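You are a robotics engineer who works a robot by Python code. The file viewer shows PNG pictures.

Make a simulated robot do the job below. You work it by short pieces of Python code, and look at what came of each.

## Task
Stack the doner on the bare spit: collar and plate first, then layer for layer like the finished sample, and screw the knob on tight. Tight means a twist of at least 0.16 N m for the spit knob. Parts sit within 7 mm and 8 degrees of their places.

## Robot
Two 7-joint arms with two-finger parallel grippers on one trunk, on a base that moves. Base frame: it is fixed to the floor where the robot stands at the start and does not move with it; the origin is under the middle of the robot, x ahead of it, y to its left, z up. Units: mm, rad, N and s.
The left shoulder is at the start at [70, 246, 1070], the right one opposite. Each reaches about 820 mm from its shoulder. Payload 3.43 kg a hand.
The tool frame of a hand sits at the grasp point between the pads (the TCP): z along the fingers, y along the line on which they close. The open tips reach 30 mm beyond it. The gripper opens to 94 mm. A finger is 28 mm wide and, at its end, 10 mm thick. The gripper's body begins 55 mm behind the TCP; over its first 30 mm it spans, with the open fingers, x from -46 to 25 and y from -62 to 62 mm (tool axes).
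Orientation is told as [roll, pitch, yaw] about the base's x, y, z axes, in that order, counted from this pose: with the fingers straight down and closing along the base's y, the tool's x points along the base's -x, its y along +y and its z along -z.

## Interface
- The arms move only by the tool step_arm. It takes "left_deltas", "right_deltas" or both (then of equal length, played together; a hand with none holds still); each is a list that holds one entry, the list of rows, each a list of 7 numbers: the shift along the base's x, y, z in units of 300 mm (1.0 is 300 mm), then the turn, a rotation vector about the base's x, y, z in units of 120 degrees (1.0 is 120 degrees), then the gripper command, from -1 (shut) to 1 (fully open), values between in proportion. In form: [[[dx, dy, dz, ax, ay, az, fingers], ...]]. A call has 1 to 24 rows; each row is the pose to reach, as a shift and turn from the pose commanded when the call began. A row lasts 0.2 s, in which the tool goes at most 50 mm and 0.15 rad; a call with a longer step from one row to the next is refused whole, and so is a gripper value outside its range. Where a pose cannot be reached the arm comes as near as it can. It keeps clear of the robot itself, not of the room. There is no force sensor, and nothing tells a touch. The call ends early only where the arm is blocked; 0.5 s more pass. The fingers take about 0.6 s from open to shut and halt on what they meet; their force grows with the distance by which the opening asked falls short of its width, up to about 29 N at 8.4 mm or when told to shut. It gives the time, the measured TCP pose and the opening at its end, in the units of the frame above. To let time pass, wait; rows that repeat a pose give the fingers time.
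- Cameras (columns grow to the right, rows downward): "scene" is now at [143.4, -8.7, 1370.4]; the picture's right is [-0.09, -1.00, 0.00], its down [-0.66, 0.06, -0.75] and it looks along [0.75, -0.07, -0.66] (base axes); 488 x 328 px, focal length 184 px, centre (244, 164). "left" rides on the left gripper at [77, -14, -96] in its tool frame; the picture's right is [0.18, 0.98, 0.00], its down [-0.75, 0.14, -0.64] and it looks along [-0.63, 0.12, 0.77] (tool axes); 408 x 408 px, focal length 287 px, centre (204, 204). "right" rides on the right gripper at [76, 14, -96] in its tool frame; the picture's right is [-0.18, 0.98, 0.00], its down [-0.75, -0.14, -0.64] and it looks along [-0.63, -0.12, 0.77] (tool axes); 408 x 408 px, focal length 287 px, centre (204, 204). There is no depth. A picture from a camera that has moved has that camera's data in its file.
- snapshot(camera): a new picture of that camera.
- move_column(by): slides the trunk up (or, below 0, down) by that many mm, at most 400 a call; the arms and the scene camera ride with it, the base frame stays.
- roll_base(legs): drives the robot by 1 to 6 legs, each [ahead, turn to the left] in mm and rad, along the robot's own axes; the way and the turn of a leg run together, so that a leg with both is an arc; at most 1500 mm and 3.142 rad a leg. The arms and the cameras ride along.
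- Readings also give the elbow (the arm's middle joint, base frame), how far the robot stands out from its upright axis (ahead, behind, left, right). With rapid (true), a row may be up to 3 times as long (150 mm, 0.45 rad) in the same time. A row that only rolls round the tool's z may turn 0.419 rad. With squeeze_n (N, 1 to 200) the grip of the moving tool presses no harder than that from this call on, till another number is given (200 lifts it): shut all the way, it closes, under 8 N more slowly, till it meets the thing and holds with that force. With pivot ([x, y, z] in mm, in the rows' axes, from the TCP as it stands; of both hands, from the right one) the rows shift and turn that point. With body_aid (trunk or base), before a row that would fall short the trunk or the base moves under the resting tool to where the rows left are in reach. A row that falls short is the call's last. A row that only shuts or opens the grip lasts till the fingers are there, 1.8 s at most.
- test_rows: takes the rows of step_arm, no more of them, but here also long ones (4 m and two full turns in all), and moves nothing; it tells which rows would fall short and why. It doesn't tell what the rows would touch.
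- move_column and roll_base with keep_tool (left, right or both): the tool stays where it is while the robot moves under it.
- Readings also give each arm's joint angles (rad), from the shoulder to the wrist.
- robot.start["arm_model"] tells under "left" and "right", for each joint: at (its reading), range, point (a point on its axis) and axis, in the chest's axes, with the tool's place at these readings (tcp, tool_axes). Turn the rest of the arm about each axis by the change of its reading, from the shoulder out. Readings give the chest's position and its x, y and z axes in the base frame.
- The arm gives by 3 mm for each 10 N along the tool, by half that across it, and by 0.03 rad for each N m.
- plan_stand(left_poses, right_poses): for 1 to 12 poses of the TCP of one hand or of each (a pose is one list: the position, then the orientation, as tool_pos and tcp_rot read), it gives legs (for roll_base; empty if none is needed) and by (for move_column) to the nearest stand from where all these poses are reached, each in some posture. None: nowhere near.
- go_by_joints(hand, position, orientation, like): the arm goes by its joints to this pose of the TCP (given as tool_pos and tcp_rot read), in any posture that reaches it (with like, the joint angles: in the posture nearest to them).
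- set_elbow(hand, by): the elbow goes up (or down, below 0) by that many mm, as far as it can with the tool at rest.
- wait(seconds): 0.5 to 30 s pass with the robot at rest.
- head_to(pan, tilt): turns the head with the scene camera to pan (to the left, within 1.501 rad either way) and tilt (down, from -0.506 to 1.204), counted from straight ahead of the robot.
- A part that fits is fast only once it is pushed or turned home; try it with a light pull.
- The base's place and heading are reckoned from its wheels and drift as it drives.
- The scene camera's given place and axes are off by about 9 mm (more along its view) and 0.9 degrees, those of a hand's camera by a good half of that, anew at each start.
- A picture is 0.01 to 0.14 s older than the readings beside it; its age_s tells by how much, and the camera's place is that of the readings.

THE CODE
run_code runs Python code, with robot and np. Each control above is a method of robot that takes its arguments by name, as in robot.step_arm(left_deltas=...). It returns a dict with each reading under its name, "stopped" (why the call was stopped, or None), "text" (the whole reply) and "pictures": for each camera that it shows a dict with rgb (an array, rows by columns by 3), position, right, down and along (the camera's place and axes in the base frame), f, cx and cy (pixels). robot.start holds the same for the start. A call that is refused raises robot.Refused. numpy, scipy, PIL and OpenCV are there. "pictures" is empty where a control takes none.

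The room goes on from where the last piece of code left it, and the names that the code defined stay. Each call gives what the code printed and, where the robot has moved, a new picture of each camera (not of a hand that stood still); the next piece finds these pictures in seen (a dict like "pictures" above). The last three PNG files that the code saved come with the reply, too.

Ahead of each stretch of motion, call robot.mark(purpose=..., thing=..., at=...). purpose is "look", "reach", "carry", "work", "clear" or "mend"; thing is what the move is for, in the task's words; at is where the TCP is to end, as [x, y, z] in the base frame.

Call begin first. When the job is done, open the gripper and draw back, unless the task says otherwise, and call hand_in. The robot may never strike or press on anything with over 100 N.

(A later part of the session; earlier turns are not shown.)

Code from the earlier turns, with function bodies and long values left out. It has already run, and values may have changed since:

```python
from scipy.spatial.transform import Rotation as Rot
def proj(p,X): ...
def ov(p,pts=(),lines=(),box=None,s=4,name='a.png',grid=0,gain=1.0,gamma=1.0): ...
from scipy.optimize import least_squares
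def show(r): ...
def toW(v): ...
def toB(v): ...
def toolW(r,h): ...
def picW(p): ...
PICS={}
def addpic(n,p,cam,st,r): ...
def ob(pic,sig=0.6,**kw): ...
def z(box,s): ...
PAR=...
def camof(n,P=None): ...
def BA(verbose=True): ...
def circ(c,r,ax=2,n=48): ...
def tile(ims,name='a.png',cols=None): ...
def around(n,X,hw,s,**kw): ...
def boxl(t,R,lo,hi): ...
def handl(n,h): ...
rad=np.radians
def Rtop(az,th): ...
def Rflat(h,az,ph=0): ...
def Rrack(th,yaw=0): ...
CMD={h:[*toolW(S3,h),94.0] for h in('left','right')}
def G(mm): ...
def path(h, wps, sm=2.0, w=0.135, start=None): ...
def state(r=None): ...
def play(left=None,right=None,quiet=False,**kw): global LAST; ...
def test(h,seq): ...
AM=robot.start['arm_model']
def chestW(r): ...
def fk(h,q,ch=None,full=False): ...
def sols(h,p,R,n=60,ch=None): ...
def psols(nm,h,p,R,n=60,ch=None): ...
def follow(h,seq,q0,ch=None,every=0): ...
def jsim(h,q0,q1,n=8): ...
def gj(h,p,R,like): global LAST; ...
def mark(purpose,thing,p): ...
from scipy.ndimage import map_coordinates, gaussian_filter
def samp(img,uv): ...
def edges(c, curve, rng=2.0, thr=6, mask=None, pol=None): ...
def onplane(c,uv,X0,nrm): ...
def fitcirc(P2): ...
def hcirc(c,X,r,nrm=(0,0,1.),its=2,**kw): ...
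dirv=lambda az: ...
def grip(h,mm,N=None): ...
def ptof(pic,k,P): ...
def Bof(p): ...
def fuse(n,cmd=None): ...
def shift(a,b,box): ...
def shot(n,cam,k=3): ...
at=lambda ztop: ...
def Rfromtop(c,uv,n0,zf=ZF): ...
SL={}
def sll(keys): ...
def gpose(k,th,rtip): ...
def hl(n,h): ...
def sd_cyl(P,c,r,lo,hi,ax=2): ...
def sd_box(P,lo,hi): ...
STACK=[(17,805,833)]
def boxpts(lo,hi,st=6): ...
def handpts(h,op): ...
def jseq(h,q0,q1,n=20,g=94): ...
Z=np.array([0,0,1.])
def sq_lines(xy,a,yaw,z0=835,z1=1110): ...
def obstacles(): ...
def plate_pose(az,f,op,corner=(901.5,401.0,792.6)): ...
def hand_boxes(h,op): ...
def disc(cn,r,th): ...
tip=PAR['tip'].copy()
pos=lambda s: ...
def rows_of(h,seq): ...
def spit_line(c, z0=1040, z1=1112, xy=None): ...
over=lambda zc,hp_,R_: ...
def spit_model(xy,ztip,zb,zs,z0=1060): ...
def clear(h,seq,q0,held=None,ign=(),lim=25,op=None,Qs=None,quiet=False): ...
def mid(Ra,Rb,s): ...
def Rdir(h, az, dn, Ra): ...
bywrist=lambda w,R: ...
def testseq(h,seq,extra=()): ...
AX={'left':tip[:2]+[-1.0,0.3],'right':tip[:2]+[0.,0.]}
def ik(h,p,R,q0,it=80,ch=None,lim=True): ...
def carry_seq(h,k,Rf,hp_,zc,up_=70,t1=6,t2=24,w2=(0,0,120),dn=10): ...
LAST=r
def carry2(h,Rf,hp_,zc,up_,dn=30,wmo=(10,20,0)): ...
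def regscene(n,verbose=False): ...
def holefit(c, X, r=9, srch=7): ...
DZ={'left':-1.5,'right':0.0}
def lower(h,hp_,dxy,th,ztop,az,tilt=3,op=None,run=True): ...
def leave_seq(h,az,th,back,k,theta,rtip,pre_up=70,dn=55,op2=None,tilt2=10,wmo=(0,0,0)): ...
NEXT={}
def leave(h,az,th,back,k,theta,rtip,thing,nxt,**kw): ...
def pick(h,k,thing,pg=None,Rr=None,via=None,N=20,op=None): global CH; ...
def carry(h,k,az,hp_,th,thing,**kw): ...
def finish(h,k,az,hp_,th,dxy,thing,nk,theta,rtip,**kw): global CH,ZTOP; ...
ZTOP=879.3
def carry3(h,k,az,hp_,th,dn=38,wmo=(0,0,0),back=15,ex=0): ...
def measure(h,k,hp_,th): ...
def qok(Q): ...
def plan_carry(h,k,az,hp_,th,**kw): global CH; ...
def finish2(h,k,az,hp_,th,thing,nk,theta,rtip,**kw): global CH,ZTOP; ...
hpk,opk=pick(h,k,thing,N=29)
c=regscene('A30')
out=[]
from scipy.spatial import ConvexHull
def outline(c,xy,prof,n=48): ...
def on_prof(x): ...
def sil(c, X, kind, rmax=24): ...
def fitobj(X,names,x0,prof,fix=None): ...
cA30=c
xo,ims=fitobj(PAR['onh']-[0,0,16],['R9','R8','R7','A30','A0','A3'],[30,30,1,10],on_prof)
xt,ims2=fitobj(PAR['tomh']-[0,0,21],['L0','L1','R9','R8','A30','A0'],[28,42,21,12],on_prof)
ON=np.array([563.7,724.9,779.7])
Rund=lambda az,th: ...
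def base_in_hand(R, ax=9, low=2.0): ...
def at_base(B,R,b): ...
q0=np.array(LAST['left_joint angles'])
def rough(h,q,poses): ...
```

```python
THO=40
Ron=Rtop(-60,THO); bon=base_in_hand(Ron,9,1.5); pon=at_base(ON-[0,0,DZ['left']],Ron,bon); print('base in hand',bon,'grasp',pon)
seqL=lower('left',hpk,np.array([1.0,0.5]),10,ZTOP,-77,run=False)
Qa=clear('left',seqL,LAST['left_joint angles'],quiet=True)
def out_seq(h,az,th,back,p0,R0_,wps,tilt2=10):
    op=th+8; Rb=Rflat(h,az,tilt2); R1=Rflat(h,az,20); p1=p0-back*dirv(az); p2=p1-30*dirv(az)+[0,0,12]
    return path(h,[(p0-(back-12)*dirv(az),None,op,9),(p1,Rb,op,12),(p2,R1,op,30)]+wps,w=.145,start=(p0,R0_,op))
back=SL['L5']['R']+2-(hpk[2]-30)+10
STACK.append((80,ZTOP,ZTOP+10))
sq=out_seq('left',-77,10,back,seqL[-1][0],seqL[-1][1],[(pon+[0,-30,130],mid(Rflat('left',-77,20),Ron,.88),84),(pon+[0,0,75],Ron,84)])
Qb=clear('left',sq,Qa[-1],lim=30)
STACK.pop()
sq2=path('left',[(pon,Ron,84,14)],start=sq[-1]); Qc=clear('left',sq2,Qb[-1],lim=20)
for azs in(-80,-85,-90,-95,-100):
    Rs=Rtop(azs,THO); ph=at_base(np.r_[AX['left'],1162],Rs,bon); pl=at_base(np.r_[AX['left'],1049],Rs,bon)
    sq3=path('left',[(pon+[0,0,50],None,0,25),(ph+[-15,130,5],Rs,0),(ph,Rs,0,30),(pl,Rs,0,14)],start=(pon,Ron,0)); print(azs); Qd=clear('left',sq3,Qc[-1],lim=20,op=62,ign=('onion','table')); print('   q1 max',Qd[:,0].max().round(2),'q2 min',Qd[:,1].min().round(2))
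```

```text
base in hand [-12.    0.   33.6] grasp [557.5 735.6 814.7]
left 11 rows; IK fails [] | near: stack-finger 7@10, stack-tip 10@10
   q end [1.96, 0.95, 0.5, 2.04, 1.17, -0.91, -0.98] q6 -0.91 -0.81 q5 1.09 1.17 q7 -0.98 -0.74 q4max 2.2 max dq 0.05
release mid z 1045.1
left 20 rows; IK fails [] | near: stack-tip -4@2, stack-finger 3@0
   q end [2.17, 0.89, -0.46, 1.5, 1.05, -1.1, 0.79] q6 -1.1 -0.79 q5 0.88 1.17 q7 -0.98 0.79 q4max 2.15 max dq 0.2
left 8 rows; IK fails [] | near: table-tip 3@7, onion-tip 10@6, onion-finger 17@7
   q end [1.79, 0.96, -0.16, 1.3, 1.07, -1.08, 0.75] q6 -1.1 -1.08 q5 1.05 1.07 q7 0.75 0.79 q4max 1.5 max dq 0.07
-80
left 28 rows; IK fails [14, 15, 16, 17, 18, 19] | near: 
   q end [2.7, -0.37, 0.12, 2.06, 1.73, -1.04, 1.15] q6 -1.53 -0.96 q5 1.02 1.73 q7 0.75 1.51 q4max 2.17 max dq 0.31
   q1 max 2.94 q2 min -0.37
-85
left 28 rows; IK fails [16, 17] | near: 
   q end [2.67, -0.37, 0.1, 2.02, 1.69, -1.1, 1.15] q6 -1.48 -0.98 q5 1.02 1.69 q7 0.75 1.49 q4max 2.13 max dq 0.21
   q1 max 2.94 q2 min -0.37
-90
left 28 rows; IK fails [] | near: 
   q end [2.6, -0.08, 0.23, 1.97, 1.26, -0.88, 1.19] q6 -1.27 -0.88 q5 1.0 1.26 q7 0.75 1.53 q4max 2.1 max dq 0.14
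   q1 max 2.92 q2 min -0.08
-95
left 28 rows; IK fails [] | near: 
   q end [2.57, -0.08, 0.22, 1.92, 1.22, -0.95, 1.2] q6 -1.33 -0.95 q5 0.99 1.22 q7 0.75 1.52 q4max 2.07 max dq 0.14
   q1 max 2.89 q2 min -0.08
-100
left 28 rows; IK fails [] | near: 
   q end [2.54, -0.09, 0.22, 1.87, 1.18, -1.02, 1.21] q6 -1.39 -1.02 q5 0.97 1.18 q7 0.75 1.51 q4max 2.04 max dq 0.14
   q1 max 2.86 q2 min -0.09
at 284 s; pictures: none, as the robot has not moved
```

```python
h='left';k='L5';thing='fifth white slice'
CH=chestW(LAST)
lower(h,hpk,np.array([1.0,0.5]),10,ZTOP,-77)
n='Ll_L5'; shot(n,h,2); t,R=PICS[n]['tool'][h]
im=ov(camof(n),[t+R@hpk],[circ(np.r_[tip[:2],ZTOP-DZ[h]],STACK[-1][0]-1)],box=(90,0,330,270),s=2.6,name=None,gamma=.7); tile([im],'b.png')
assert np.linalg.norm(t-CMD[h][0])<4.5 and abs(LAST[h+'_opening']-9.4)<.6
STACK.append((80,ZTOP,ZTOP+10)); ZTOP+=10; CH=chestW(LAST)
p0,R0_,_=CMD[h]
sq=out_seq(h,-77,10,back,p0,R0_,[(pon+[0,-30,130],mid(Rflat('left',-77,20),Ron,.88),84),(pon+[0,0,75],Ron,84)])
Qb=clear(h,sq,LAST[h+'_joint angles'],lim=20,ign=('stack',)); assert not clear.bad and min([v[0] for v in clear.best.values()]+[99])>5
assert testseq(h,sq,[(pon,Ron,84)])
mark('clear',thing,p0-back*dirv(-77))
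play(left=[(p0,R0_,18)],quiet=True,squeeze_n=200)
play(left=sq)
shot('Ad_L5','scene',4); shot('Lp_on','left',4)
tile([im,around('Ad_L5',np.r_[tip[:2],ZTOP],44,8,lines=[circ(np.r_[tip[:2],ZTOP],79)])],'b.png')
cc=camof('Lp_on'); P=outline(cc,ON[:2],[(r_,z_+1.5) for r_,z_ in on_prof([31,32,.3,10])])[0]
around(cc,ON+[0,0,16],70,6,lines=[np.vstack([P,P[:1]]),circ(ON+[0,0,33.5],9)],gamma=.75).save('c.png')
```

```text
left 11 rows; IK fails [] | near: stack-finger 7@10, stack-tip 10@10
   q end [1.96, 0.95, 0.5, 2.04, 1.17, -0.91, -0.98] q6 -0.91 -0.81 q5 1.09 1.17 q7 -0.98 -0.74 q4max 2.2 max dq 0.05
release mid z 1045.1
  left tcp [ 612.6  330.4 1046.1] err [-1.1 -0.1 -3.3] [-0.002, 0.002, -0.001] open 9.4 q [1.967, 0.949, 0.487, 2.044, 1.173, -0.911, -0.986] elbow [ 419.3  698.4 1296.1]
  right tcp [ 818.7 -143.6  993.9] err [-1.1 -1.1  0.4] [0.001, 0.0, 0.001] open 28.3 q [2.047, 1.012, 0.6, 1.696, -2.157, -0.532, 1.407] elbow [ 423.5 -258.9 1305.4]
  t 287.3 chest z 1248.5
left 20 rows; IK fails [] | near: 
   q end [2.18, 0.89, -0.47, 1.51, 1.05, -1.11, 0.8] q6 -1.11 -0.8 q5 0.88 1.17 q7 -0.97 0.8 q4max 2.16 max dq 0.2
test: every row is in reach
  left tcp [555.8 735.3 890. ] err [-1.7 -0.4  0.3] [-0.002, -0.001, -0.002] open 83.7 q [2.175, 0.883, -0.475, 1.508, 1.065, -1.115, 0.787] elbow [ 400.   704.7 1326.1]
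  right tcp [ 818.5 -143.5  994.1] err [-1.3 -1.   0.6] [0.001, -0.002, 0.0] open 28.3 q [2.044, 1.012, 0.6, 1.695, -2.161, -0.531, 1.41] elbow [ 423.5 -258.9 1305.4]
  t 292.6 chest z 1251.4
at 293 s; pictures: scene, left, b.png, c.png
```

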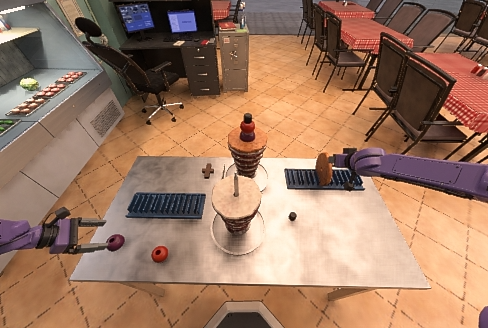

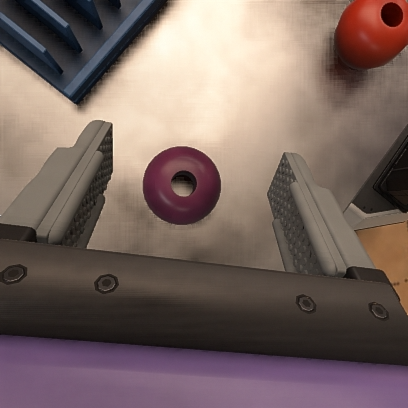

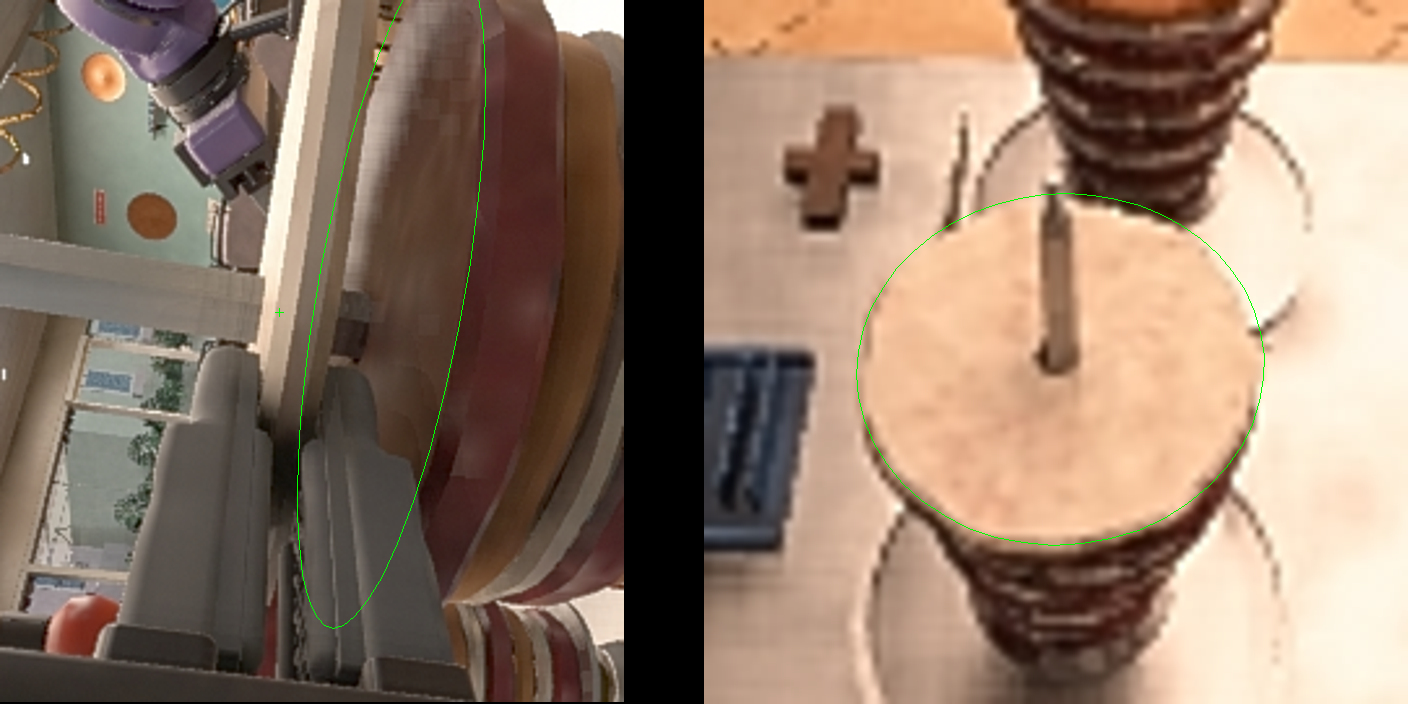

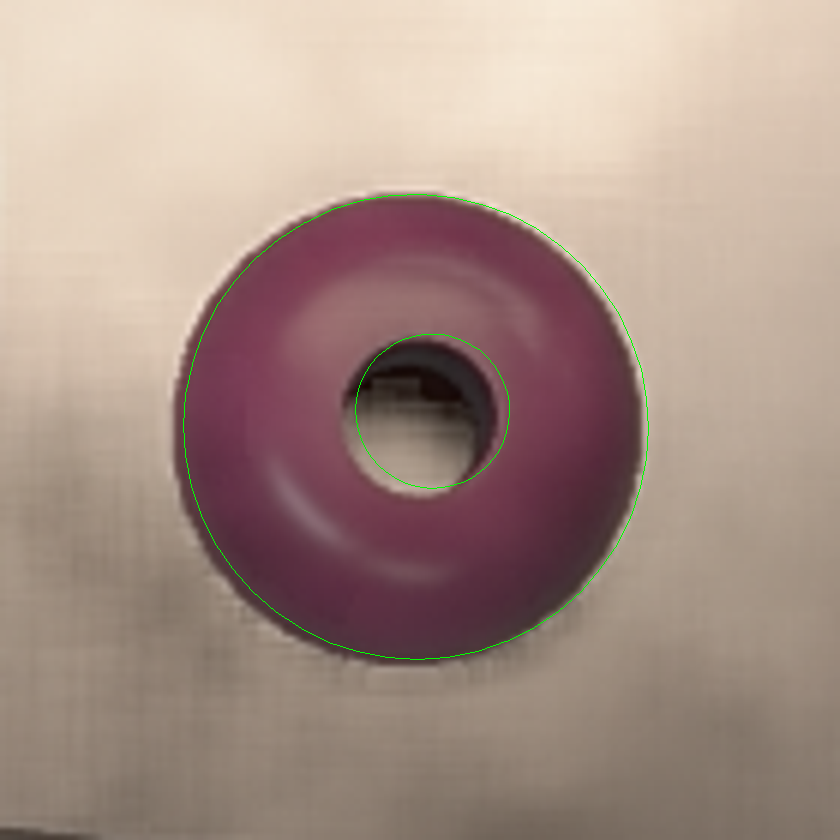

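```python
h='right';k='R4';thing='fifth orange slice'
print(np.linalg.norm(NEXT[h][1]-SL[k]['c'])-30, ZTOP)
hpk,opk=pick(h,k,thing,N=29)
thk=16.1
assert 14.6<opk<16.6
dxy=carry(h,k,85,hpk,thk,thing)
```

```text
52.00000000000003 1032.0
right 6 rows; IK fails [] | near: 
   q end [1.77, 0.97, 0.73, 1.57, -2.44, -0.47, 1.62] q6 -0.52 -0.47 q5 -2.44 -2.19 q7 1.43 1.62 q4max 1.68 max dq 0.08
test: every row is in reach
  left tcp [555.5 734.7 890.3] err [-2.  -0.9  0.6] [0.001, 0.001, -0.003] open 83.7 q [2.178, 0.88, -0.476, 1.513, 1.065, -1.11, 0.784] elbow [ 398.7  702.7 1329.3]
  right tcp [ 817.4 -142.8  924. ] err [-2.4 -0.3  0.5] [0.001, -0.002, 0.0] open 15.4 q [1.766, 0.979, 0.731, 1.583, -2.445, -0.48, 1.613] elbow [ 443.5 -249.1 1264.7]
  t 294.8 chest z 1251.4
in hand [-0.9 -0.3 83.2] opening 15.4
[(np.float64(0.39), 8, 2, 12), (np.float64(0.42), 14, 2, 12), (np.float64(9.56), 22, 3, 12), (np.float64(9.53), 30, 3, 12), (np.float64(0.5), 38, 3, 12)]
right 20 rows; IK fails [] | near: 
   q end [2.35, 0.78, 0.4, 2.12, -2.33, 1.01, 1.84] q6 -0.5 1.01 q5 -2.42 -1.84 q7 1.11 1.84 q4max 2.12 max dq 0.18
test: every row is in reach
  left tcp [555.8 734.7 890.3] err [-1.7 -0.9  0.6] [0.001, 0.001, -0.003] open 83.7 q [2.175, 0.881, -0.473, 1.511, 1.065, -1.108, 0.782] elbow [ 398.7  702.7 1329.3]
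  right tcp [ 624.   167.2 1171.1] err [-0.9  1.4  0.5] [-0.003, -0.001, -0.002] open 15.4 q [2.368, 0.759, 0.389, 2.122, -2.309, 1.018, 1.826] elbow [ 434.8 -213.  1392.4]
  t 299.4 chest z 1250.1
  reg 7 [-0.  -0.1  0.4]
  hole grid [-1.7  1.3] edge [-1.6  1.5] r 8.3 n 38 score 8.3
  hole [-1.6  1.5] hand err [-0.8  0.8  0.9] spit t -0.3 -> shift [ 1.2 -1.2] tilt 0.22
at 299 s; pictures: scene, right, a.png
```

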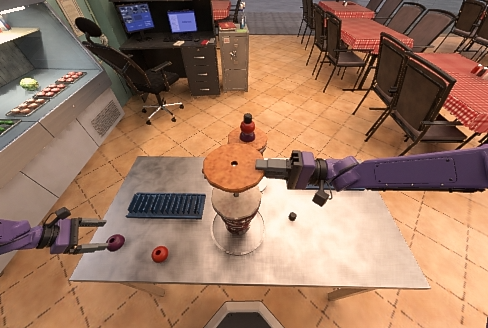

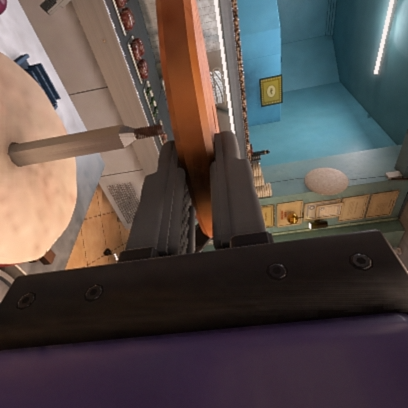

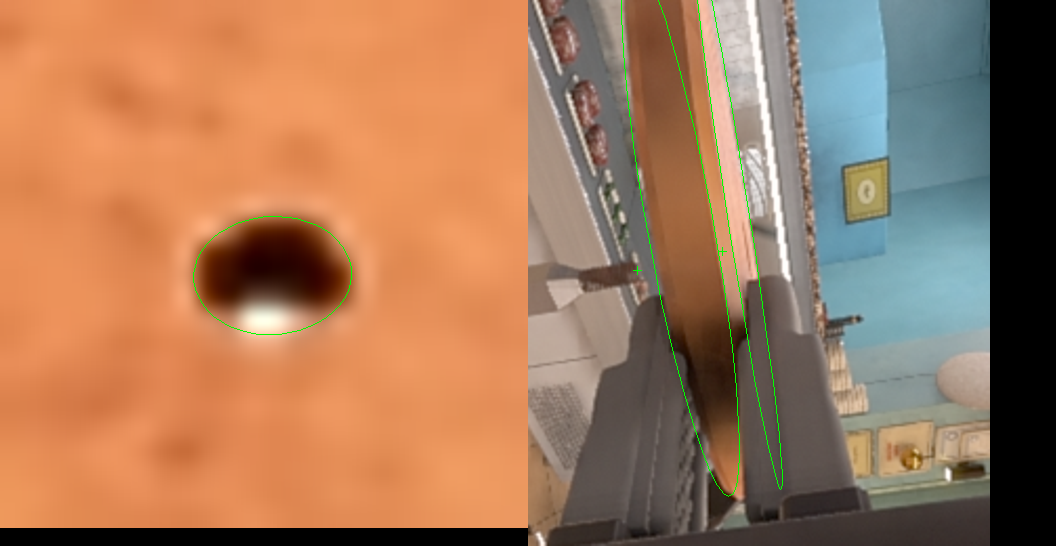

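```python
CH=chestW(LAST)
KN=np.array([676.3,20.1,779.7])
print(np.array(AM['right']['range']).round(2).tolist())
psols('spit vertical','right',np.r_[tip[:2],1175],Rtop(0,0),120)
psols('knob vertical','right',KN+[0,0,34],Rtop(0,0),120)
seqR=lower('right',hpk,dxy,16.1,ZTOP,85,run=False); Qa=clear('right',seqR,LAST['right_joint angles'],quiet=True)
backR=SL['R4']['R']+2-(hpk[2]-30)+10
for azk in(-90,-45,0,45,90,135,180,225):
    Rk=Rtop(azk,0)
    sq=out_seq('right',85,16.1,backR,seqR[-1][0],seqR[-1][1],[(KN+[-10,0,190],mid(Rflat('right',85,20),Rk,.85),50),(KN+[0,0,110],Rk,50),(KN+[0,0,34],Rk,50)])
    print('azk',azk); Qb=clear('right',sq,Qa[-1],lim=20,ign=('stack','knob','table'))
    sq3=path('right',[(KN+[0,0,100],None,0,25),(np.r_[tip[:2],1190]+[15,-130,0],None,0),(np.r_[tip[:2],1190],None,0,30),(np.r_[tip[:2],1155],None,0,14)],start=sq[-1]); Qd=clear('right',sq3,Qb[-1],lim=20,op=30,ign=('knob','table','spit'))
```

```text
[[-1.15, 2.97], [-0.4, 2.57], [-2.57, 2.57], [0.03, 2.51], [-2.86, 2.86], [-2.86, 2.86], [-3.0, 3.0]]
code66:13: RuntimeWarning: divide by zero encountered in scalar divide
  q=np.clip(q+dq*min(1,0.3/np.abs(dq).max()),lo,hi)
spit vertical 44
    [2.82, -0.37, 0.47, 1.6, 0.55, -1.28, -2.28] [ 364.   95. 1494.]
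    [2.43, 0.09, 0.94, 1.6, -0.24, -1.44, -1.67] [ 461.  -23. 1460.]
    [2.17, 0.23, 1.24, 1.6, -0.48, -1.68, -1.39] [ 503.  -59. 1404.]
    [1.4, 0.16, 2.08, 1.6, -0.48, -2.83, -0.5] [ 547.  -39. 1214.]
    [2.76, -0.26, 0.56, 1.6, 2.8, 1.27, 0.27] [ 383.   68. 1497.]
    [2.16, 0.23, 1.25, 1.6, 1.63, 1.7, 0.73] [ 504.  -59. 1402.]
    [1.58, 0.24, 1.88, 1.6, 0.68, 2.4, 0.48] [ 547.  -59. 1263.]
    [1.4, 0.16, 2.08, 1.6, 0.13, 2.83, 0.11] [ 547.  -39. 1215.]
knob vertical 78
    [1.88, -0.09, 0.02, 1.56, 0.14, -0.38, -2.97] [ 541.    9. 1311.]
    [1.88, -0.23, -0.11, 1.56, 0.62, -0.42, 2.97] [ 535.   45. 1307.]
    [1.79, 0.33, 0.43, 1.56, -0.98, -0.63, -2.11] [ 537. -102. 1284.]
    [0.38, 0.47, 2.54, 1.56, -1.9, -1.98, -1.95] [ 381. -139. 1012.]
    [1.88, -0.01, 0.09, 1.56, 2.78, 0.39, 0.21] [ 543.  -14. 1310.]
    [1.79, 0.34, 0.43, 1.56, 1.83, 0.63, 0.71] [ 537. -103. 1283.]
    [1.14, 0.76, 1.43, 1.56, 0.86, 1.35, 0.53] [ 469. -199. 1152.]
    [0.38, 0.48, 2.53, 1.56, -0.06, 1.98, -0.1] [ 381. -140. 1013.]
right 11 rows; IK fails [] | near: stack-finger 5@10, stack-tip 9@10
   q end [2.03, 0.7, 0.43, 1.98, -2.34, 1.05, 1.63] q6 1.03 1.06 q5 -2.34 -2.32 q7 1.63 1.82 q4max 2.12 max dq 0.04
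release mid z 1056.6
azk -90
right 23 rows; IK fails [] | near: 
   q end [1.88, -0.22, -0.1, 1.56, -2.76, 0.41, 1.21] q6 0.41 1.15 q5 -2.83 -2.35 q7 1.19 1.87 q4max 2.06 max dq 0.15
right 19 rows; IK fails [6, 7, 8, 9, 10, 11, 12, 13, 14, 15, 16, 17, 18] | near: 
   q end [2.94, -0.37, 0.4, 1.89, -2.83, 0.97, 1.46] q6 0.42 1.11 q5 -2.83 -2.77 q7 1.13 1.46 q4max 1.97 max dq 0.13
azk -45
right 27 rows; IK fails [] | near: 
   q end [1.88, -0.25, -0.12, 1.56, -2.69, 0.43, 0.37] q6 0.43 1.49 q5 -2.83 -2.35 q7 0.36 1.85 q4max 2.05 max dq 0.17
right 19 rows; IK fails [6, 7, 8, 9, 10, 11, 12, 13, 14, 15, 16, 17, 18] | near: 
   q end [2.94, -0.37, 0.4, 1.89, -2.83, 0.97, 0.67] q6 0.43 1.11 q5 -2.83 -2.7 q7 0.34 0.67 q4max 1.97 max dq 0.14
azk 0
right 30 rows; IK fails [] | near: 
   q end [1.88, -0.25, -0.12, 1.56, 0.66, -0.42, 2.95] q6 -0.47 1.08 q5 -2.45 0.66 q7 1.63 2.96 q4max 2.36 max dq 0.26
right 19 rows; IK fails [4, 5, 6, 7, 8, 9, 10, 11, 12, 13, 14, 15, 16, 17, 18] | near: 
   q end [2.94, -0.37, 0.32, 2.06, 1.06, -0.76, 2.97] q6 -1.02 -0.43 q5 0.66 1.07 q7 2.95 2.97 q4max 2.06 max dq 0.14
azk 45
right 26 rows; IK fails [] | near: 
   q end [1.87, 0.06, 0.16, 1.56, -0.39, -0.42, 2.94] q6 -0.46 1.08 q5 -2.45 -0.38 q7 1.63 2.95 q4max 2.27 max dq 0.2
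right 19 rows; IK fails [13, 14, 15, 16, 17, 18] | near: 
   q end [2.85, -0.37, 0.42, 1.73, 0.63, -1.13, 2.97] q6 -1.3 -0.42 q5 -0.39 0.69 q7 2.94 2.97 q4max 1.89 max dq 0.14
azk 90
right 22 rows; IK fails [15, 16, 17] | near: 
   q end [1.8, 0.3, 0.39, 1.56, -0.93, -0.6, 2.56] q6 -0.67 1.08 q5 -2.45 -0.9 q7 1.63 2.97 q4max 2.18 max dq 1.2
right 19 rows; IK fails [] | near: 
   q end [2.5, 0.01, 0.82, 1.62, -0.15, -1.31, 2.92] q6 -1.4 -0.6 q5 -0.92 -0.1 q7 2.57 2.93 q4max 1.89 max dq 0.11
azk 135
right 19 rows; IK fails [15, 16, 17, 18] | near: 
   q end [1.86, -0.37, -0.27, 1.62, -2.1, 0.5, 2.97] q6 0.5 1.08 q5 -2.46 -2.1 q7 1.63 2.97 q4max 2.11 max dq 0.15
right 19 rows; IK fails [0, 1, 2, 3, 4, 5, 6, 7, 8, 9, 10, 11, 12, 13, 14, 15, 16, 17, 18] | near: 
   q end [2.94, -0.37, 0.21, 2.13, -2.27, 0.86, 2.97] q6 0.51 1.41 q5 -2.83 -2.11 q7 2.97 2.97 q4max 2.13 max dq 0.19
azk 180
right 18 rows; IK fails [] | near: 
   q end [1.87, -0.31, -0.19, 1.56, -2.52, 0.47, 2.59] q6 0.47 1.08 q5 -2.58 -2.35 q7 1.63 2.59 q4max 2.07 max dq 0.14
right 19 rows; IK fails [6, 7, 8, 9, 10, 11, 12, 13, 14, 15, 16, 17, 18] | near: 
   q end [2.94, -0.37, 0.37, 1.88, -2.83, 1.01, 2.97] q6 0.47 1.11 q5 -2.83 -2.52 q7 2.58 2.97 q4max 1.97 max dq 0.14
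azk 225
right 20 rows; IK fails [] | near: 
   q end [1.88, -0.22, -0.09, 1.56, -2.79, 0.41, 2.02] q6 0.41 1.08 q5 -2.83 -2.35 q7 1.63 2.02 q4max 2.06 max dq 0.14
right 19 rows; IK fails [6, 7, 8, 9, 10, 11, 12, 13, 14, 15, 16, 17, 18] | near: 
   q end [2.94, -0.37, 0.4, 1.89, -2.83, 0.97, 2.24] q6 0.42 1.11 q5 -2.83 -2.79 q7 1.91 2.24 q4max 1.97 max dq 0.13
at 299 s; pictures: none, as the robot has not moved
```

```python
ims=[around(n,PAR['knobc'],hw,s_,gamma=.5) for n,hw,s_ in(('R4',28,9),('L25',21,12),('L19',21,12),('R3',14,18))]
tile(ims,'a.png')
ims=[around(n,tip-[0,0,12],32,8,gamma=.7) for n in('Lh_L7','Lh_L2','Lh_L5','Lh_L6')]
tile(ims,'b.png')
```

```text
at 299 s; pictures: none, as the robot has not moved
```

View a.png

```text
The path a.png is not an absolute path, it should start with `/`. Maybe you meant /a.png?
```

```python
import os
print(os.getcwd(), [ (f,os.path.getmtime(f)) for f in os.listdir('.') if f.endswith('.png')])
ims=[around(n,PAR['knobc'],hw,s_,gamma=.5) for n,hw,s_ in(('R4',28,7),('L25',21,9.3),('L19',21,9.3),('R3',14,14))]
tile(ims,'k1.png')
ims=[around(n,tip-[0,0,12],32,6,gamma=.7) for n in('Lh_L7','Lh_L2','Lh_L5','Lh_L6')]
tile(ims,'k2.png')
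```

```text
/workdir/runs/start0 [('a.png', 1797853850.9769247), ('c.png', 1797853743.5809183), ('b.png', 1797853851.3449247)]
at 299 s; pictures: k1.png, k2.png
```

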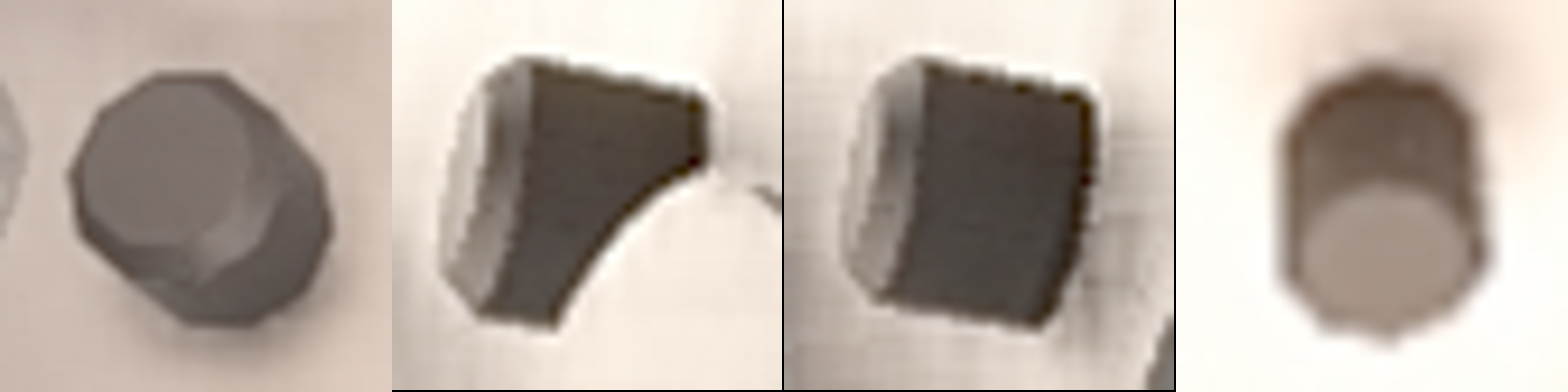

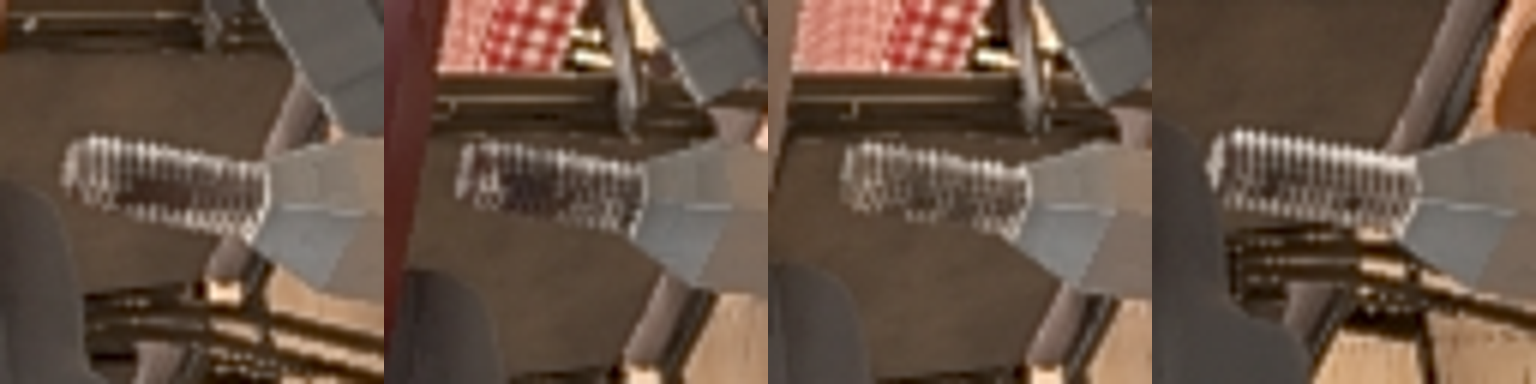

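```python
def poly(xy,z_,r_,ph,N_): a=rad(ph)+np.arange(N_+1)*2*np.pi/N_; return np.c_[xy[0]+r_*np.cos(a),xy[1]+r_*np.sin(a),np.full(N_+1,z_)]
def knobpts(x,N_,z0=779.7): return np.vstack([poly(x[:2],z0,x[2],x[3],N_),poly(x[:2],z0+x[4],x[2],x[3],N_),poly(x[:2],z0+x[5],x[6],x[3],N_)])
def dark_sil(c,X,rmax,n=90):
    u0=proj(c,X); out=[]; rgb=np.asarray(c['rgb'],float)
    for a in np.linspace(0,2*np.pi,n,endpoint=False):
        rs=np.arange(rmax*.35,rmax,.1); U=u0+np.outer(rs,[np.cos(a),np.sin(a)]); g=gaussian_filter(samp(rgb,U).mean(1),3); gg=np.gradient(g); out.append(U[int(np.argmax(gg))])
    return np.array(out)
obs=[(camof(n),dark_sil(camof(n),PAR['knobc'],rm)) for n,rm in(('R4',25),('L19',21),('R3',13))]
res=[]
for N_ in(8,10,12):
  for ph in np.arange(0,360/N_,6):
    def f(x):
        r=[]
        for i,(c,U) in enumerate(obs):
            H=ConvexHull(proj(c,knobpts(x,N_))); r.append(((U+x[7+2*i:9+2*i])@H.equations[:,:2].T+H.equations[:,2]).max(1)/.2)
        return np.r_[np.concatenate(r),x[7:]/.7]
    s=least_squares(f,np.r_[676.3,20.1,15,ph,21,26,12,np.zeros(6)],loss='soft_l1'); res.append((round(s.cost,1),N_,s.x))
res.sort(key=lambda a:a[0])
for r_ in res[:3]+[[a for a in res if a[1]==N_][0] for N_ in(8,10,12)]: print(r_[0],r_[1],r_[2].round(1))
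NK,xk=res[0][1:]
kl=lambda x,z0=779.7:[poly(x[:2],z0,x[2],x[3],NK),poly(x[:2],z0+x[4],x[2],x[3],NK),poly(x[:2],z0+x[5],x[6],x[3],NK)]
tile([around(n,PAR['knobc'],hw,s_,gamma=.5,lines=kl(xk)) for n,hw,s_ in(('R4',28,9),('L19',21,12),('R3',14,18))],'k1.png')
```

```text
210.3 10 [677.1  18.9  15.6  30.8  24.   25.6  14.6   0.9   0.1   0.4  -0.   -0.4   0.2]
210.4 10 [677.1  18.8  15.6  30.8  24.   25.7  14.6   0.8   0.1   0.4  -0.1  -0.5   0.2]
210.5 10 [677.1  18.9  15.6  30.8  24.   25.6  14.7   0.8   0.1   0.4  -0.1  -0.4   0.2]
298.5 8 [676.3  19.6  15.8  19.3   0.   25.3  15.4  -0.6   0.1   0.7  -0.5  -0.1  -0.2]
210.3 10 [677.1  18.9  15.6  30.8  24.   25.6  14.6   0.9   0.1   0.4  -0.   -0.4   0.2]
264.3 12 [676.6  19.5  15.4  25.8  24.   25.5  14.5   0.1  -0.1   0.6  -0.2  -0.2  -0.1]
at 299 s; pictures: k1.png
```

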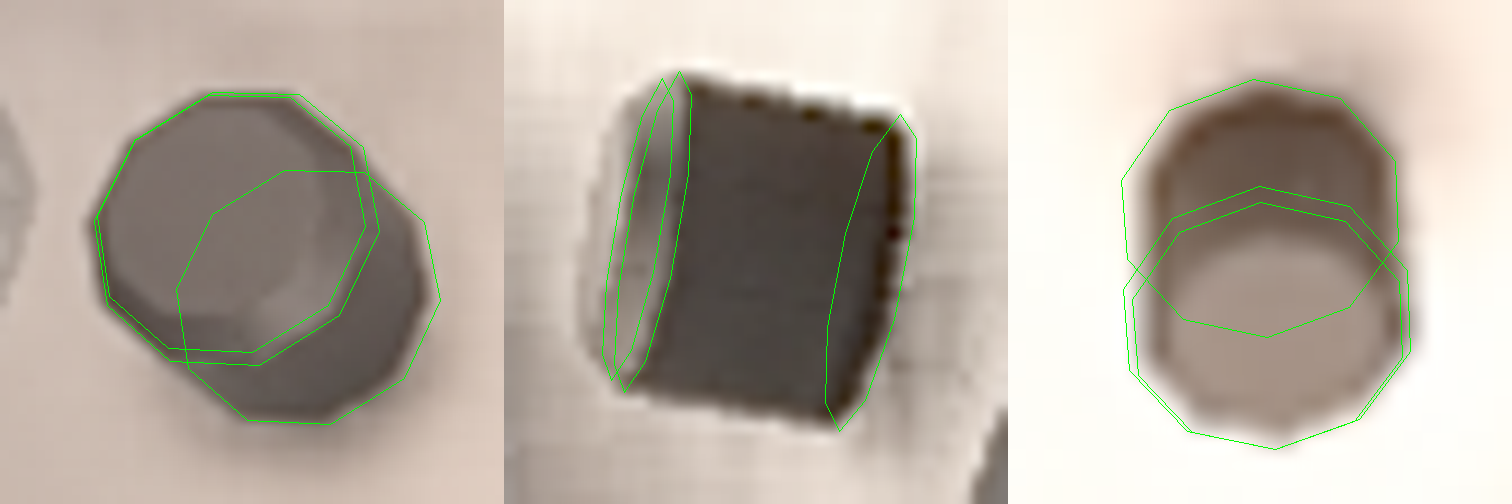

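```python
KN=np.array([676.8,19.4,779.7])
def jpath(h,q0,q1,g0,g1,vmax=45,w=.14):
    Qs=np.linspace(q0,q1,13)[1:]; return [(*fk(h,q),g0+(g1-g0)*min(1,(i+1)/9),vmax) for i,q in enumerate(Qs)]
base=out_seq('right',85,16.1,backR,seqR[-1][0],seqR[-1][1],[]); Q0=clear('right',base,Qa[-1],quiet=True); print(base[-1][0],Q0[-1].round(2))
cands={}
for azk in(174.8,210.8,246.8,282.8):
  for q5 in(-1.0,-0.4):
    Rk=Rtop(azk,0); q1,ok=ik('right',KN+[0,0,110],Rk,[2.0,0.2,0.3,1.7,q5,-0.4,(4.1-rad(azk))+(-0.4-q5)])
    wps=jpath('right',Q0[-1],q1,24,50)
    # remove the model's small offset at the start
    sq=out_seq('right',85,16.1,backR,seqR[-1][0],seqR[-1][1],wps[:-1]+[(KN+[0,0,110],Rk,50)])
    print('azk',azk,ok,q1.round(2),'path',np.array([w_[0] for w_ in wps[1::3]]).round().tolist()); Qb=clear('right',sq,Qa[-1],lim=30,ign=('stack',))
    sq2=path('right',[(KN+[0,0,34],Rk,50,15)],start=sq[-1]); Qc=clear('right',sq2,Qb[-1],quiet=True)
    azs=400
    sq3=path('right',[(KN+[0,0,80],None,0,25),(np.r_[tip[:2],1200]+[15,-150,0],Rtop((azk*.25+azs*.75),0),0),(np.r_[tip[:2],1205],Rtop(azs,0),0,40)],w=.145,start=sq2[-1]); Qd=clear('right',sq3,Qc[-1],lim=30,op=30,ign=('knob','table','spit'))
    cands[azk,q5]=(sq,Qb,Qd)
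```

```text
[ 620.3   98.2 1073. ] [ 2.4  0.7  0.1  2.1 -2.5  1.   1.9]
azk 174.8 True [ 2.   0.4  0.5  1.7 -0.9 -0.8  1.2] path [[671.0, 90.0, 1038.0], [721.0, 62.0, 985.0], [729.0, 33.0, 935.0], [695.0, 19.0, 897.0]]
right 18 rows; IK fails [] | near: 
   q end [2.1, -0.37, -0.19, 1.72, -2.52, 0.59, 2.63] q6 0.04 1.08 q5 -2.52 -1.87 q7 1.63 2.63 q4max 2.06 max dq 0.33
right 31 rows; IK fails [12, 13, 14, 15, 16, 17, 18, 19, 20, 21, 22, 23, 24, 25, 26, 27, 28, 29, 30] | near: 
   q end [2.94, -0.37, 0.34, 1.8, -2.83, 1.1, -0.88] q6 0.49 1.15 q5 -2.83 -2.48 q7 -0.88 2.64 q4max 1.98 max dq 0.16
azk 174.8 True [ 2.1  0.2  0.2  1.7 -0.6 -0.6  0.9] path [[675.0, 85.0, 1039.0], [726.0, 51.0, 985.0], [731.0, 20.0, 935.0], [695.0, 14.0, 898.0]]
right 18 rows; IK fails [] | near: 
   q end [2.1, -0.37, -0.19, 1.72, -2.52, 0.59, 2.63] q6 0.0 1.08 q5 -2.52 -1.83 q7 1.63 2.63 q4max 2.06 max dq 0.37
right 31 rows; IK fails [12, 13, 14, 15, 16, 17, 18, 19, 20, 21, 22, 23, 24, 25, 26, 27, 28, 29, 30] | near: 
   q end [2.94, -0.37, 0.34, 1.8, -2.83, 1.1, -0.88] q6 0.49 1.15 q5 -2.83 -2.48 q7 -0.88 2.64 q4max 1.98 max dq 0.16
azk 210.8 True [ 2.   0.4  0.5  1.7 -0.9 -0.8  0.5] path [[671.0, 90.0, 1038.0], [721.0, 62.0, 985.0], [729.0, 33.0, 935.0], [695.0, 19.0, 897.0]]
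right 20 rows; IK fails [] | near: 
   q end [2.1, -0.37, -0.19, 1.72, -2.52, 0.59, 2.0] q6 0.03 1.08 q5 -2.52 -2.05 q7 1.56 2.0 q4max 2.06 max dq 0.24
right 27 rows; IK fails [10, 11, 12, 13, 14, 15, 16, 17, 18, 19, 20, 21, 22, 23, 24, 25, 26] | near: 
   q end [2.94, -0.37, 0.34, 1.8, -2.83, 1.1, -0.88] q6 0.49 1.15 q5 -2.83 -2.48 q7 -0.88 2.02 q4max 1.98 max dq 0.16
azk 210.8 True [ 2.1  0.2  0.2  1.7 -0.6 -0.6  0.2] path [[675.0, 85.0, 1039.0], [726.0, 51.0, 985.0], [731.0, 20.0, 935.0], [695.0, 14.0, 898.0]]
right 20 rows; IK fails [] | near: 
   q end [2.1, -0.37, -0.19, 1.72, -2.52, 0.59, 2.0] q6 -0.0 1.08 q5 -2.52 -2.03 q7 1.56 2.0 q4max 2.06 max dq 0.26
right 27 rows; IK fails [10, 11, 12, 13, 14, 15, 16, 17, 18, 19, 20, 21, 22, 23, 24, 25, 26] | near: 
   q end [2.94, -0.37, 0.34, 1.8, -2.83, 1.1, -0.88] q6 0.49 1.15 q5 -2.83 -2.48 q7 -0.88 2.02 q4max 1.98 max dq 0.16
azk 246.8 True [ 2.   0.4  0.5  1.7 -0.9 -0.8 -0.1] path [[671.0, 90.0, 1038.0], [721.0, 62.0, 985.0], [729.0, 33.0, 935.0], [695.0, 19.0, 897.0]]
right 22 rows; IK fails [] | near: 
   q end [2.11, -0.34, -0.16, 1.72, -2.58, 0.56, 1.42] q6 0.02 1.08 q5 -2.58 -2.23 q7 1.41 1.83 q4max 2.07 max dq 0.17
right 23 rows; IK fails [9, 10, 11, 12, 13, 14, 15, 16, 17, 18, 19, 20, 21, 22] | near: 
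   q end [2.94, -0.37, 0.34, 1.8, -2.83, 1.1, -0.88] q6 0.47 1.15 q5 -2.83 -2.55 q7 -0.88 1.44 q4max 1.98 max dq 0.16
azk 246.8 True [ 2.1  0.2  0.2  1.7 -0.6 -0.6 -0.4] path [[675.0, 85.0, 1039.0], [726.0, 51.0, 985.0], [731.0, 20.0, 935.0], [695.0, 14.0, 898.0]]
right 23 rows; IK fails [] | near: 
   q end [2.1, -0.35, -0.17, 1.72, -2.56, 0.57, 1.41] q6 -0.01 1.08 q5 -2.56 -2.23 q7 1.41 1.83 q4max 2.07 max dq 0.17
right 23 rows; IK fails [9, 10, 11, 12, 13, 14, 15, 16, 17, 18, 19, 20, 21, 22] | near: 
   q end [2.94, -0.37, 0.34, 1.8, -2.83, 1.1, -0.88] q6 0.47 1.15 q5 -2.83 -2.53 q7 -0.88 1.43 q4max 1.98 max dq 0.16
azk 282.8 True [ 2.   0.4  0.5  1.7 -0.9 -0.8 -0.7] path [[671.0, 90.0, 1038.0], [721.0, 62.0, 985.0], [729.0, 33.0, 935.0], [695.0, 19.0, 897.0]]
right 26 rows; IK fails [] | near: 
   q end [2.12, -0.23, -0.07, 1.72, -2.83, 0.5, 1.0] q6 0.01 1.08 q5 -2.83 -2.33 q7 1.0 1.83 q4max 2.07 max dq 0.13
right 19 rows; IK fails [8, 9, 10, 11, 12, 13, 14, 15, 16, 17, 18] | near: 
   q end [2.94, -0.37, 0.34, 1.8, -2.83, 1.1, -0.88] q6 0.41 1.15 q5 -2.83 -2.8 q7 -0.88 1.02 q4max 1.98 max dq 0.17
azk 282.8 True [ 2.1  0.2  0.2  1.7 -0.6 -0.6 -1. ] path [[675.0, 85.0, 1039.0], [726.0, 51.0, 985.0], [731.0, 20.0, 935.0], [695.0, 14.0, 898.0]]
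right 26 rows; IK fails [] | near: 
   q end [2.12, -0.23, -0.08, 1.72, -2.81, 0.5, 0.98] q6 -0.01 1.08 q5 -2.81 -2.32 q7 0.98 1.83 q4max 2.07 max dq 0.13
right 19 rows; IK fails [8, 9, 10, 11, 12, 13, 14, 15, 16, 17, 18] | near: 
   q end [2.94, -0.37, 0.34, 1.8, -2.83, 1.1, -0.88] q6 0.42 1.15 q5 -2.83 -2.79 q7 -0.88 1.0 q4max 1.98 max dq 0.17
at 299 s; pictures: none, as the robot has not moved
```

```python
h='right';k='R4';thing='fifth orange slice'
CH=chestW(LAST)
lower(h,hpk,dxy,16.1,ZTOP,85)
n='Rl_R4'; shot(n,h,2); t,R=PICS[n]['tool'][h]
im=ov(camof(n),[t+R@hpk],[circ(np.r_[tip[:2],ZTOP-DZ[h]],STACK[-1][0]-1)],box=(90,0,330,270),s=2.6,name=None,gamma=.7); tile([im],'b.png')
assert np.linalg.norm(t-CMD[h][0])<4.5 and abs(LAST[h+'_opening']-15.4)<.6
STACK.append((79,ZTOP,ZTOP+16.1)); ZTOP+=16.1; CH=chestW(LAST)
p0,R0_,_=CMD[h]
sq=out_seq(h,85,16.1,backR,p0,R0_,[(p0-(backR+70)*dirv(85)+[10,0,5],Rflat(h,85,32),50,40)])
Qb=clear(h,sq,LAST[h+'_joint angles'],lim=20,ign=('stack',)); assert not clear.bad and min([v[0] for v in clear.best.values()]+[99])>5
assert testseq(h,sq)
mark('clear',thing,sq[-1][0])
play(right=[(p0,R0_,24.1)],quiet=True,squeeze_n=200)
play(right=sq)
shot('Ad_R4','scene',4)
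tile([im,around('Ad_R4',np.r_[tip[:2],ZTOP],44,8,lines=[circ(np.r_[tip[:2],ZTOP],78)])],'b.png')
CH=chestW(LAST)
Rk=Rtop(282.8,0); pk0=KN+[0,0,115]
qk,ok=ik('right',pk0,Rk,[2.1,0.2,0.25,1.7,-0.6,-0.6,-1.0]); print(qk.round(2),ok)
js,Qs=jseq('right',np.array(LAST['right_joint angles']),qk,20,50); clear('right',js,None,lim=90,Qs=Qs); print(np.array([j[0] for j in js[::3]]).round().tolist())
```

```text
right 11 rows; IK fails [] | near: stack-finger 5@10, stack-tip 9@10
   q end [2.03, 0.7, 0.43, 1.98, -2.34, 1.05, 1.63] q6 1.03 1.06 q5 -2.34 -2.32 q7 1.63 1.82 q4max 2.12 max dq 0.04
release mid z 1056.6
  left tcp [555.7 734.7 890.2] err [-1.8 -0.9  0.5] [0.001, 0.001, -0.003] open 83.7 q [2.182, 0.88, -0.478, 1.515, 1.065, -1.11, 0.784] elbow [ 398.7  702.7 1329.3]
  right tcp [ 626.1  165.2 1062.2] err [0.1 0.5 1.2] [0.0, -0.004, 0.003] open 15.4 q [2.028, 0.709, 0.442, 1.977, -2.354, 1.047, 1.632] elbow [ 480.3 -200.6 1325.8]
  t 302.3 chest z 1248.5
right 9 rows; IK fails [] | near: 
   q end [2.54, 0.55, -0.01, 2.07, -2.59, 0.94, 2.02] q6 0.94 1.08 q5 -2.59 -2.36 q7 1.64 2.02 q4max 2.08 max dq 0.15
test: every row is in reach
  left tcp [555.6 734.7 890.2] err [-1.9 -0.9  0.5] [0.001, 0.001, -0.003] open 83.7 q [2.18, 0.88, -0.478, 1.513, 1.065, -1.11, 0.784] elbow [ 398.7  702.7 1329.3]
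  right tcp [ 626.    57.7 1067.5] err [-0.8 -0.6  1.5] [0.005, 0.001, 0.0] open 50.2 q [2.541, 0.527, -0.026, 2.066, -2.562, 0.965, 1.99] elbow [ 425.9 -165.2 1441.5]
  t 305.6 chest z 1248.9
[ 2.1  0.2  0.3  1.7 -0.6 -0.6 -1. ] True
right 20 rows; IK fails [] | near: knob-tip 57@19, stack-tip 70@1, knob-finger 83@19, table-tip 85@19
   q end [2.09, 0.22, 0.26, 1.73, -0.59, -0.59, -1.0] q6 -0.59 0.96 q5 -2.56 -0.59 q7 -1.0 1.99 q4max 2.07 max dq 0.16
[[626.0, 58.0, 1066.0], [680.0, 52.0, 1043.0], [720.0, 37.0, 1016.0], [742.0, 21.0, 987.0], [744.0, 7.0, 956.0], [726.0, 3.0, 926.0], [691.0, 13.0, 901.0]]
at 306 s; pictures: scene, right, b.png
```

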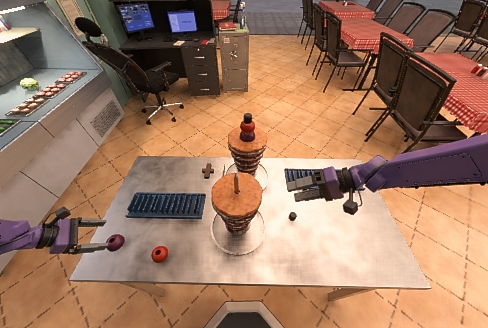

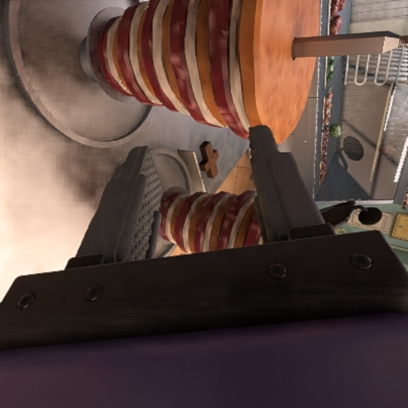

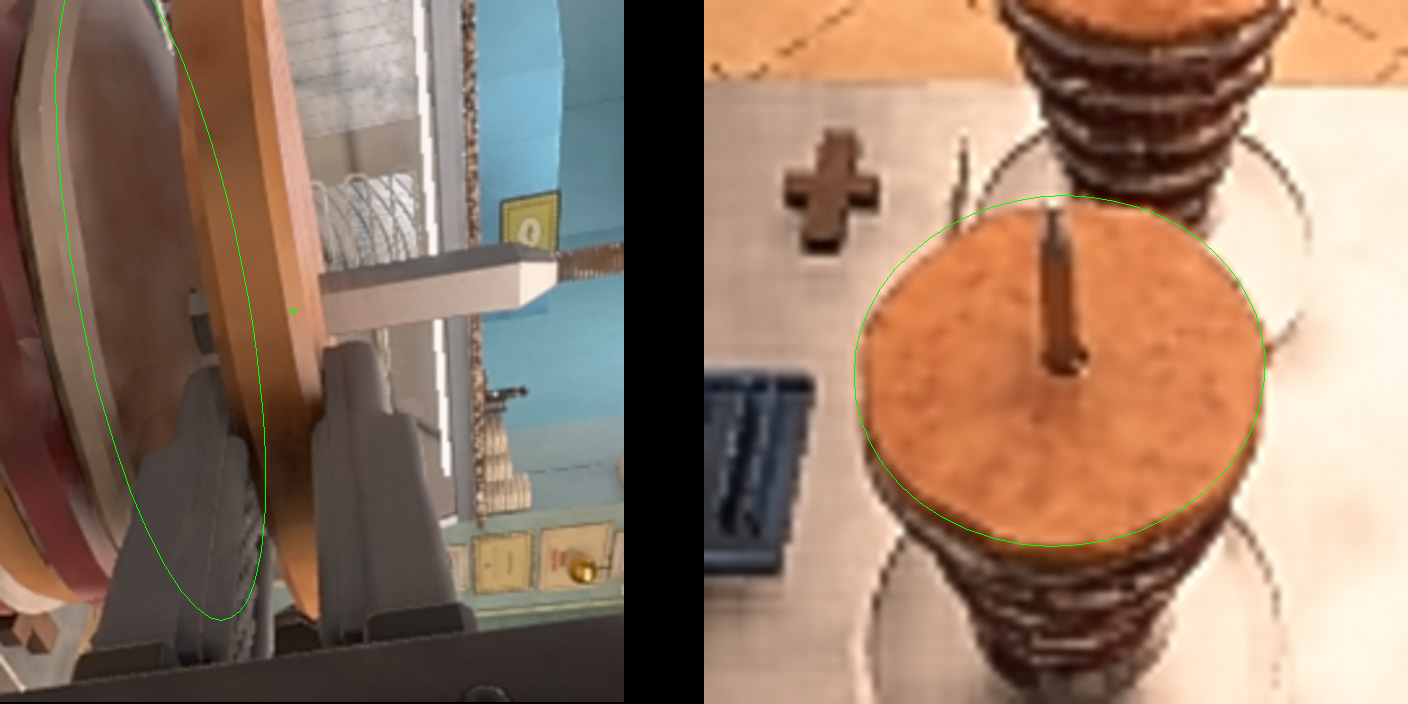

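```python
h='left'; CH=chestW(LAST)
shot('Lp_on2','left',4); cc=camof('Lp_on2')
Xb,rb,e_,n_=hcirc(cc,np.r_[ON[:2],783],31,rng=3); Xh,rh,e2,n2=hcirc(cc,np.r_[ON[:2]+[1,.5],812.5],9,rng=3); print(Xb,rb,n_,Xh,rh,n2)
ON[:2]=Xb[:2]
bon=base_in_hand(Ron,11,1.5); pon=at_base(ON-[0,0,DZ[h]],Ron,bon); print(pon)
sq=path(h,[(pon+[0,0,25],Ron,80,25),(pon,Ron,76,10)]); clear(h,sq,LAST[h+'_joint angles'],lim=15); assert testseq(h,sq)
mark('reach','onion',pon); play(left=sq)
shot('L_on0','left',3); cc=camof('L_on0'); t,R=PICS['L_on0']['tool'][h]
Xb,rb,e_,n_=hcirc(cc,np.r_[ON[:2],783],31,rng=3); print(Xb,rb,'base in hand',R.T@(np.r_[Xb[:2],781.2]-t),'corner z',(t+R@[-14,0,30])[2]-781.2)
ov(cc,lines=[circ(Xb,rb)]+[np.array([t+R@[x_,s_*38,z_] for x_,z_ in((-14,4),(-14,30),(14,30),(14,4))]) for s_ in(-1,1)],box=(40,60,340,270),s=3.5,name='c.png',gamma=.7)
```

```text
[564.5 725.8 783. ] 31.55675281331263 60 [564.6 726.5 812.5] 9.070198807509703 60
[559.  735.2 814.7]
left 7 rows; IK fails [] | near: table-tip 3@6, onion-tip 5@5, onion-finger 12@6
   q end [1.79, 0.95, -0.17, 1.3, 1.08, -1.09, 0.75] q6 -1.11 -1.09 q5 1.06 1.08 q7 0.75 0.79 q4max 1.49 max dq 0.1
test: every row is in reach
  left tcp [559.3 736.1 814.4] err [ 0.3  0.8 -0.3] [-0.001, 0.004, 0.002] open 76.7 q [1.785, 0.962, -0.161, 1.29, 1.07, -1.087, 0.761] elbow [ 404.6  716.  1255.1]
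  right tcp [ 626.    57.7 1067.5] err [-0.8 -0.6  1.5] [0.001, -0.0, 0.0] open 50.2 q [2.541, 0.527, -0.026, 2.066, -2.562, 0.967, 1.99] elbow [ 425.9 -165.2 1441.5]
  t 307.7 chest z 1248.9
[563.9 724.7 783. ] 31.928395108040714 base in hand [-12.1   1.   33.3] corner z 1.3120104662673384
at 308 s; pictures: scene, left, c.png
```

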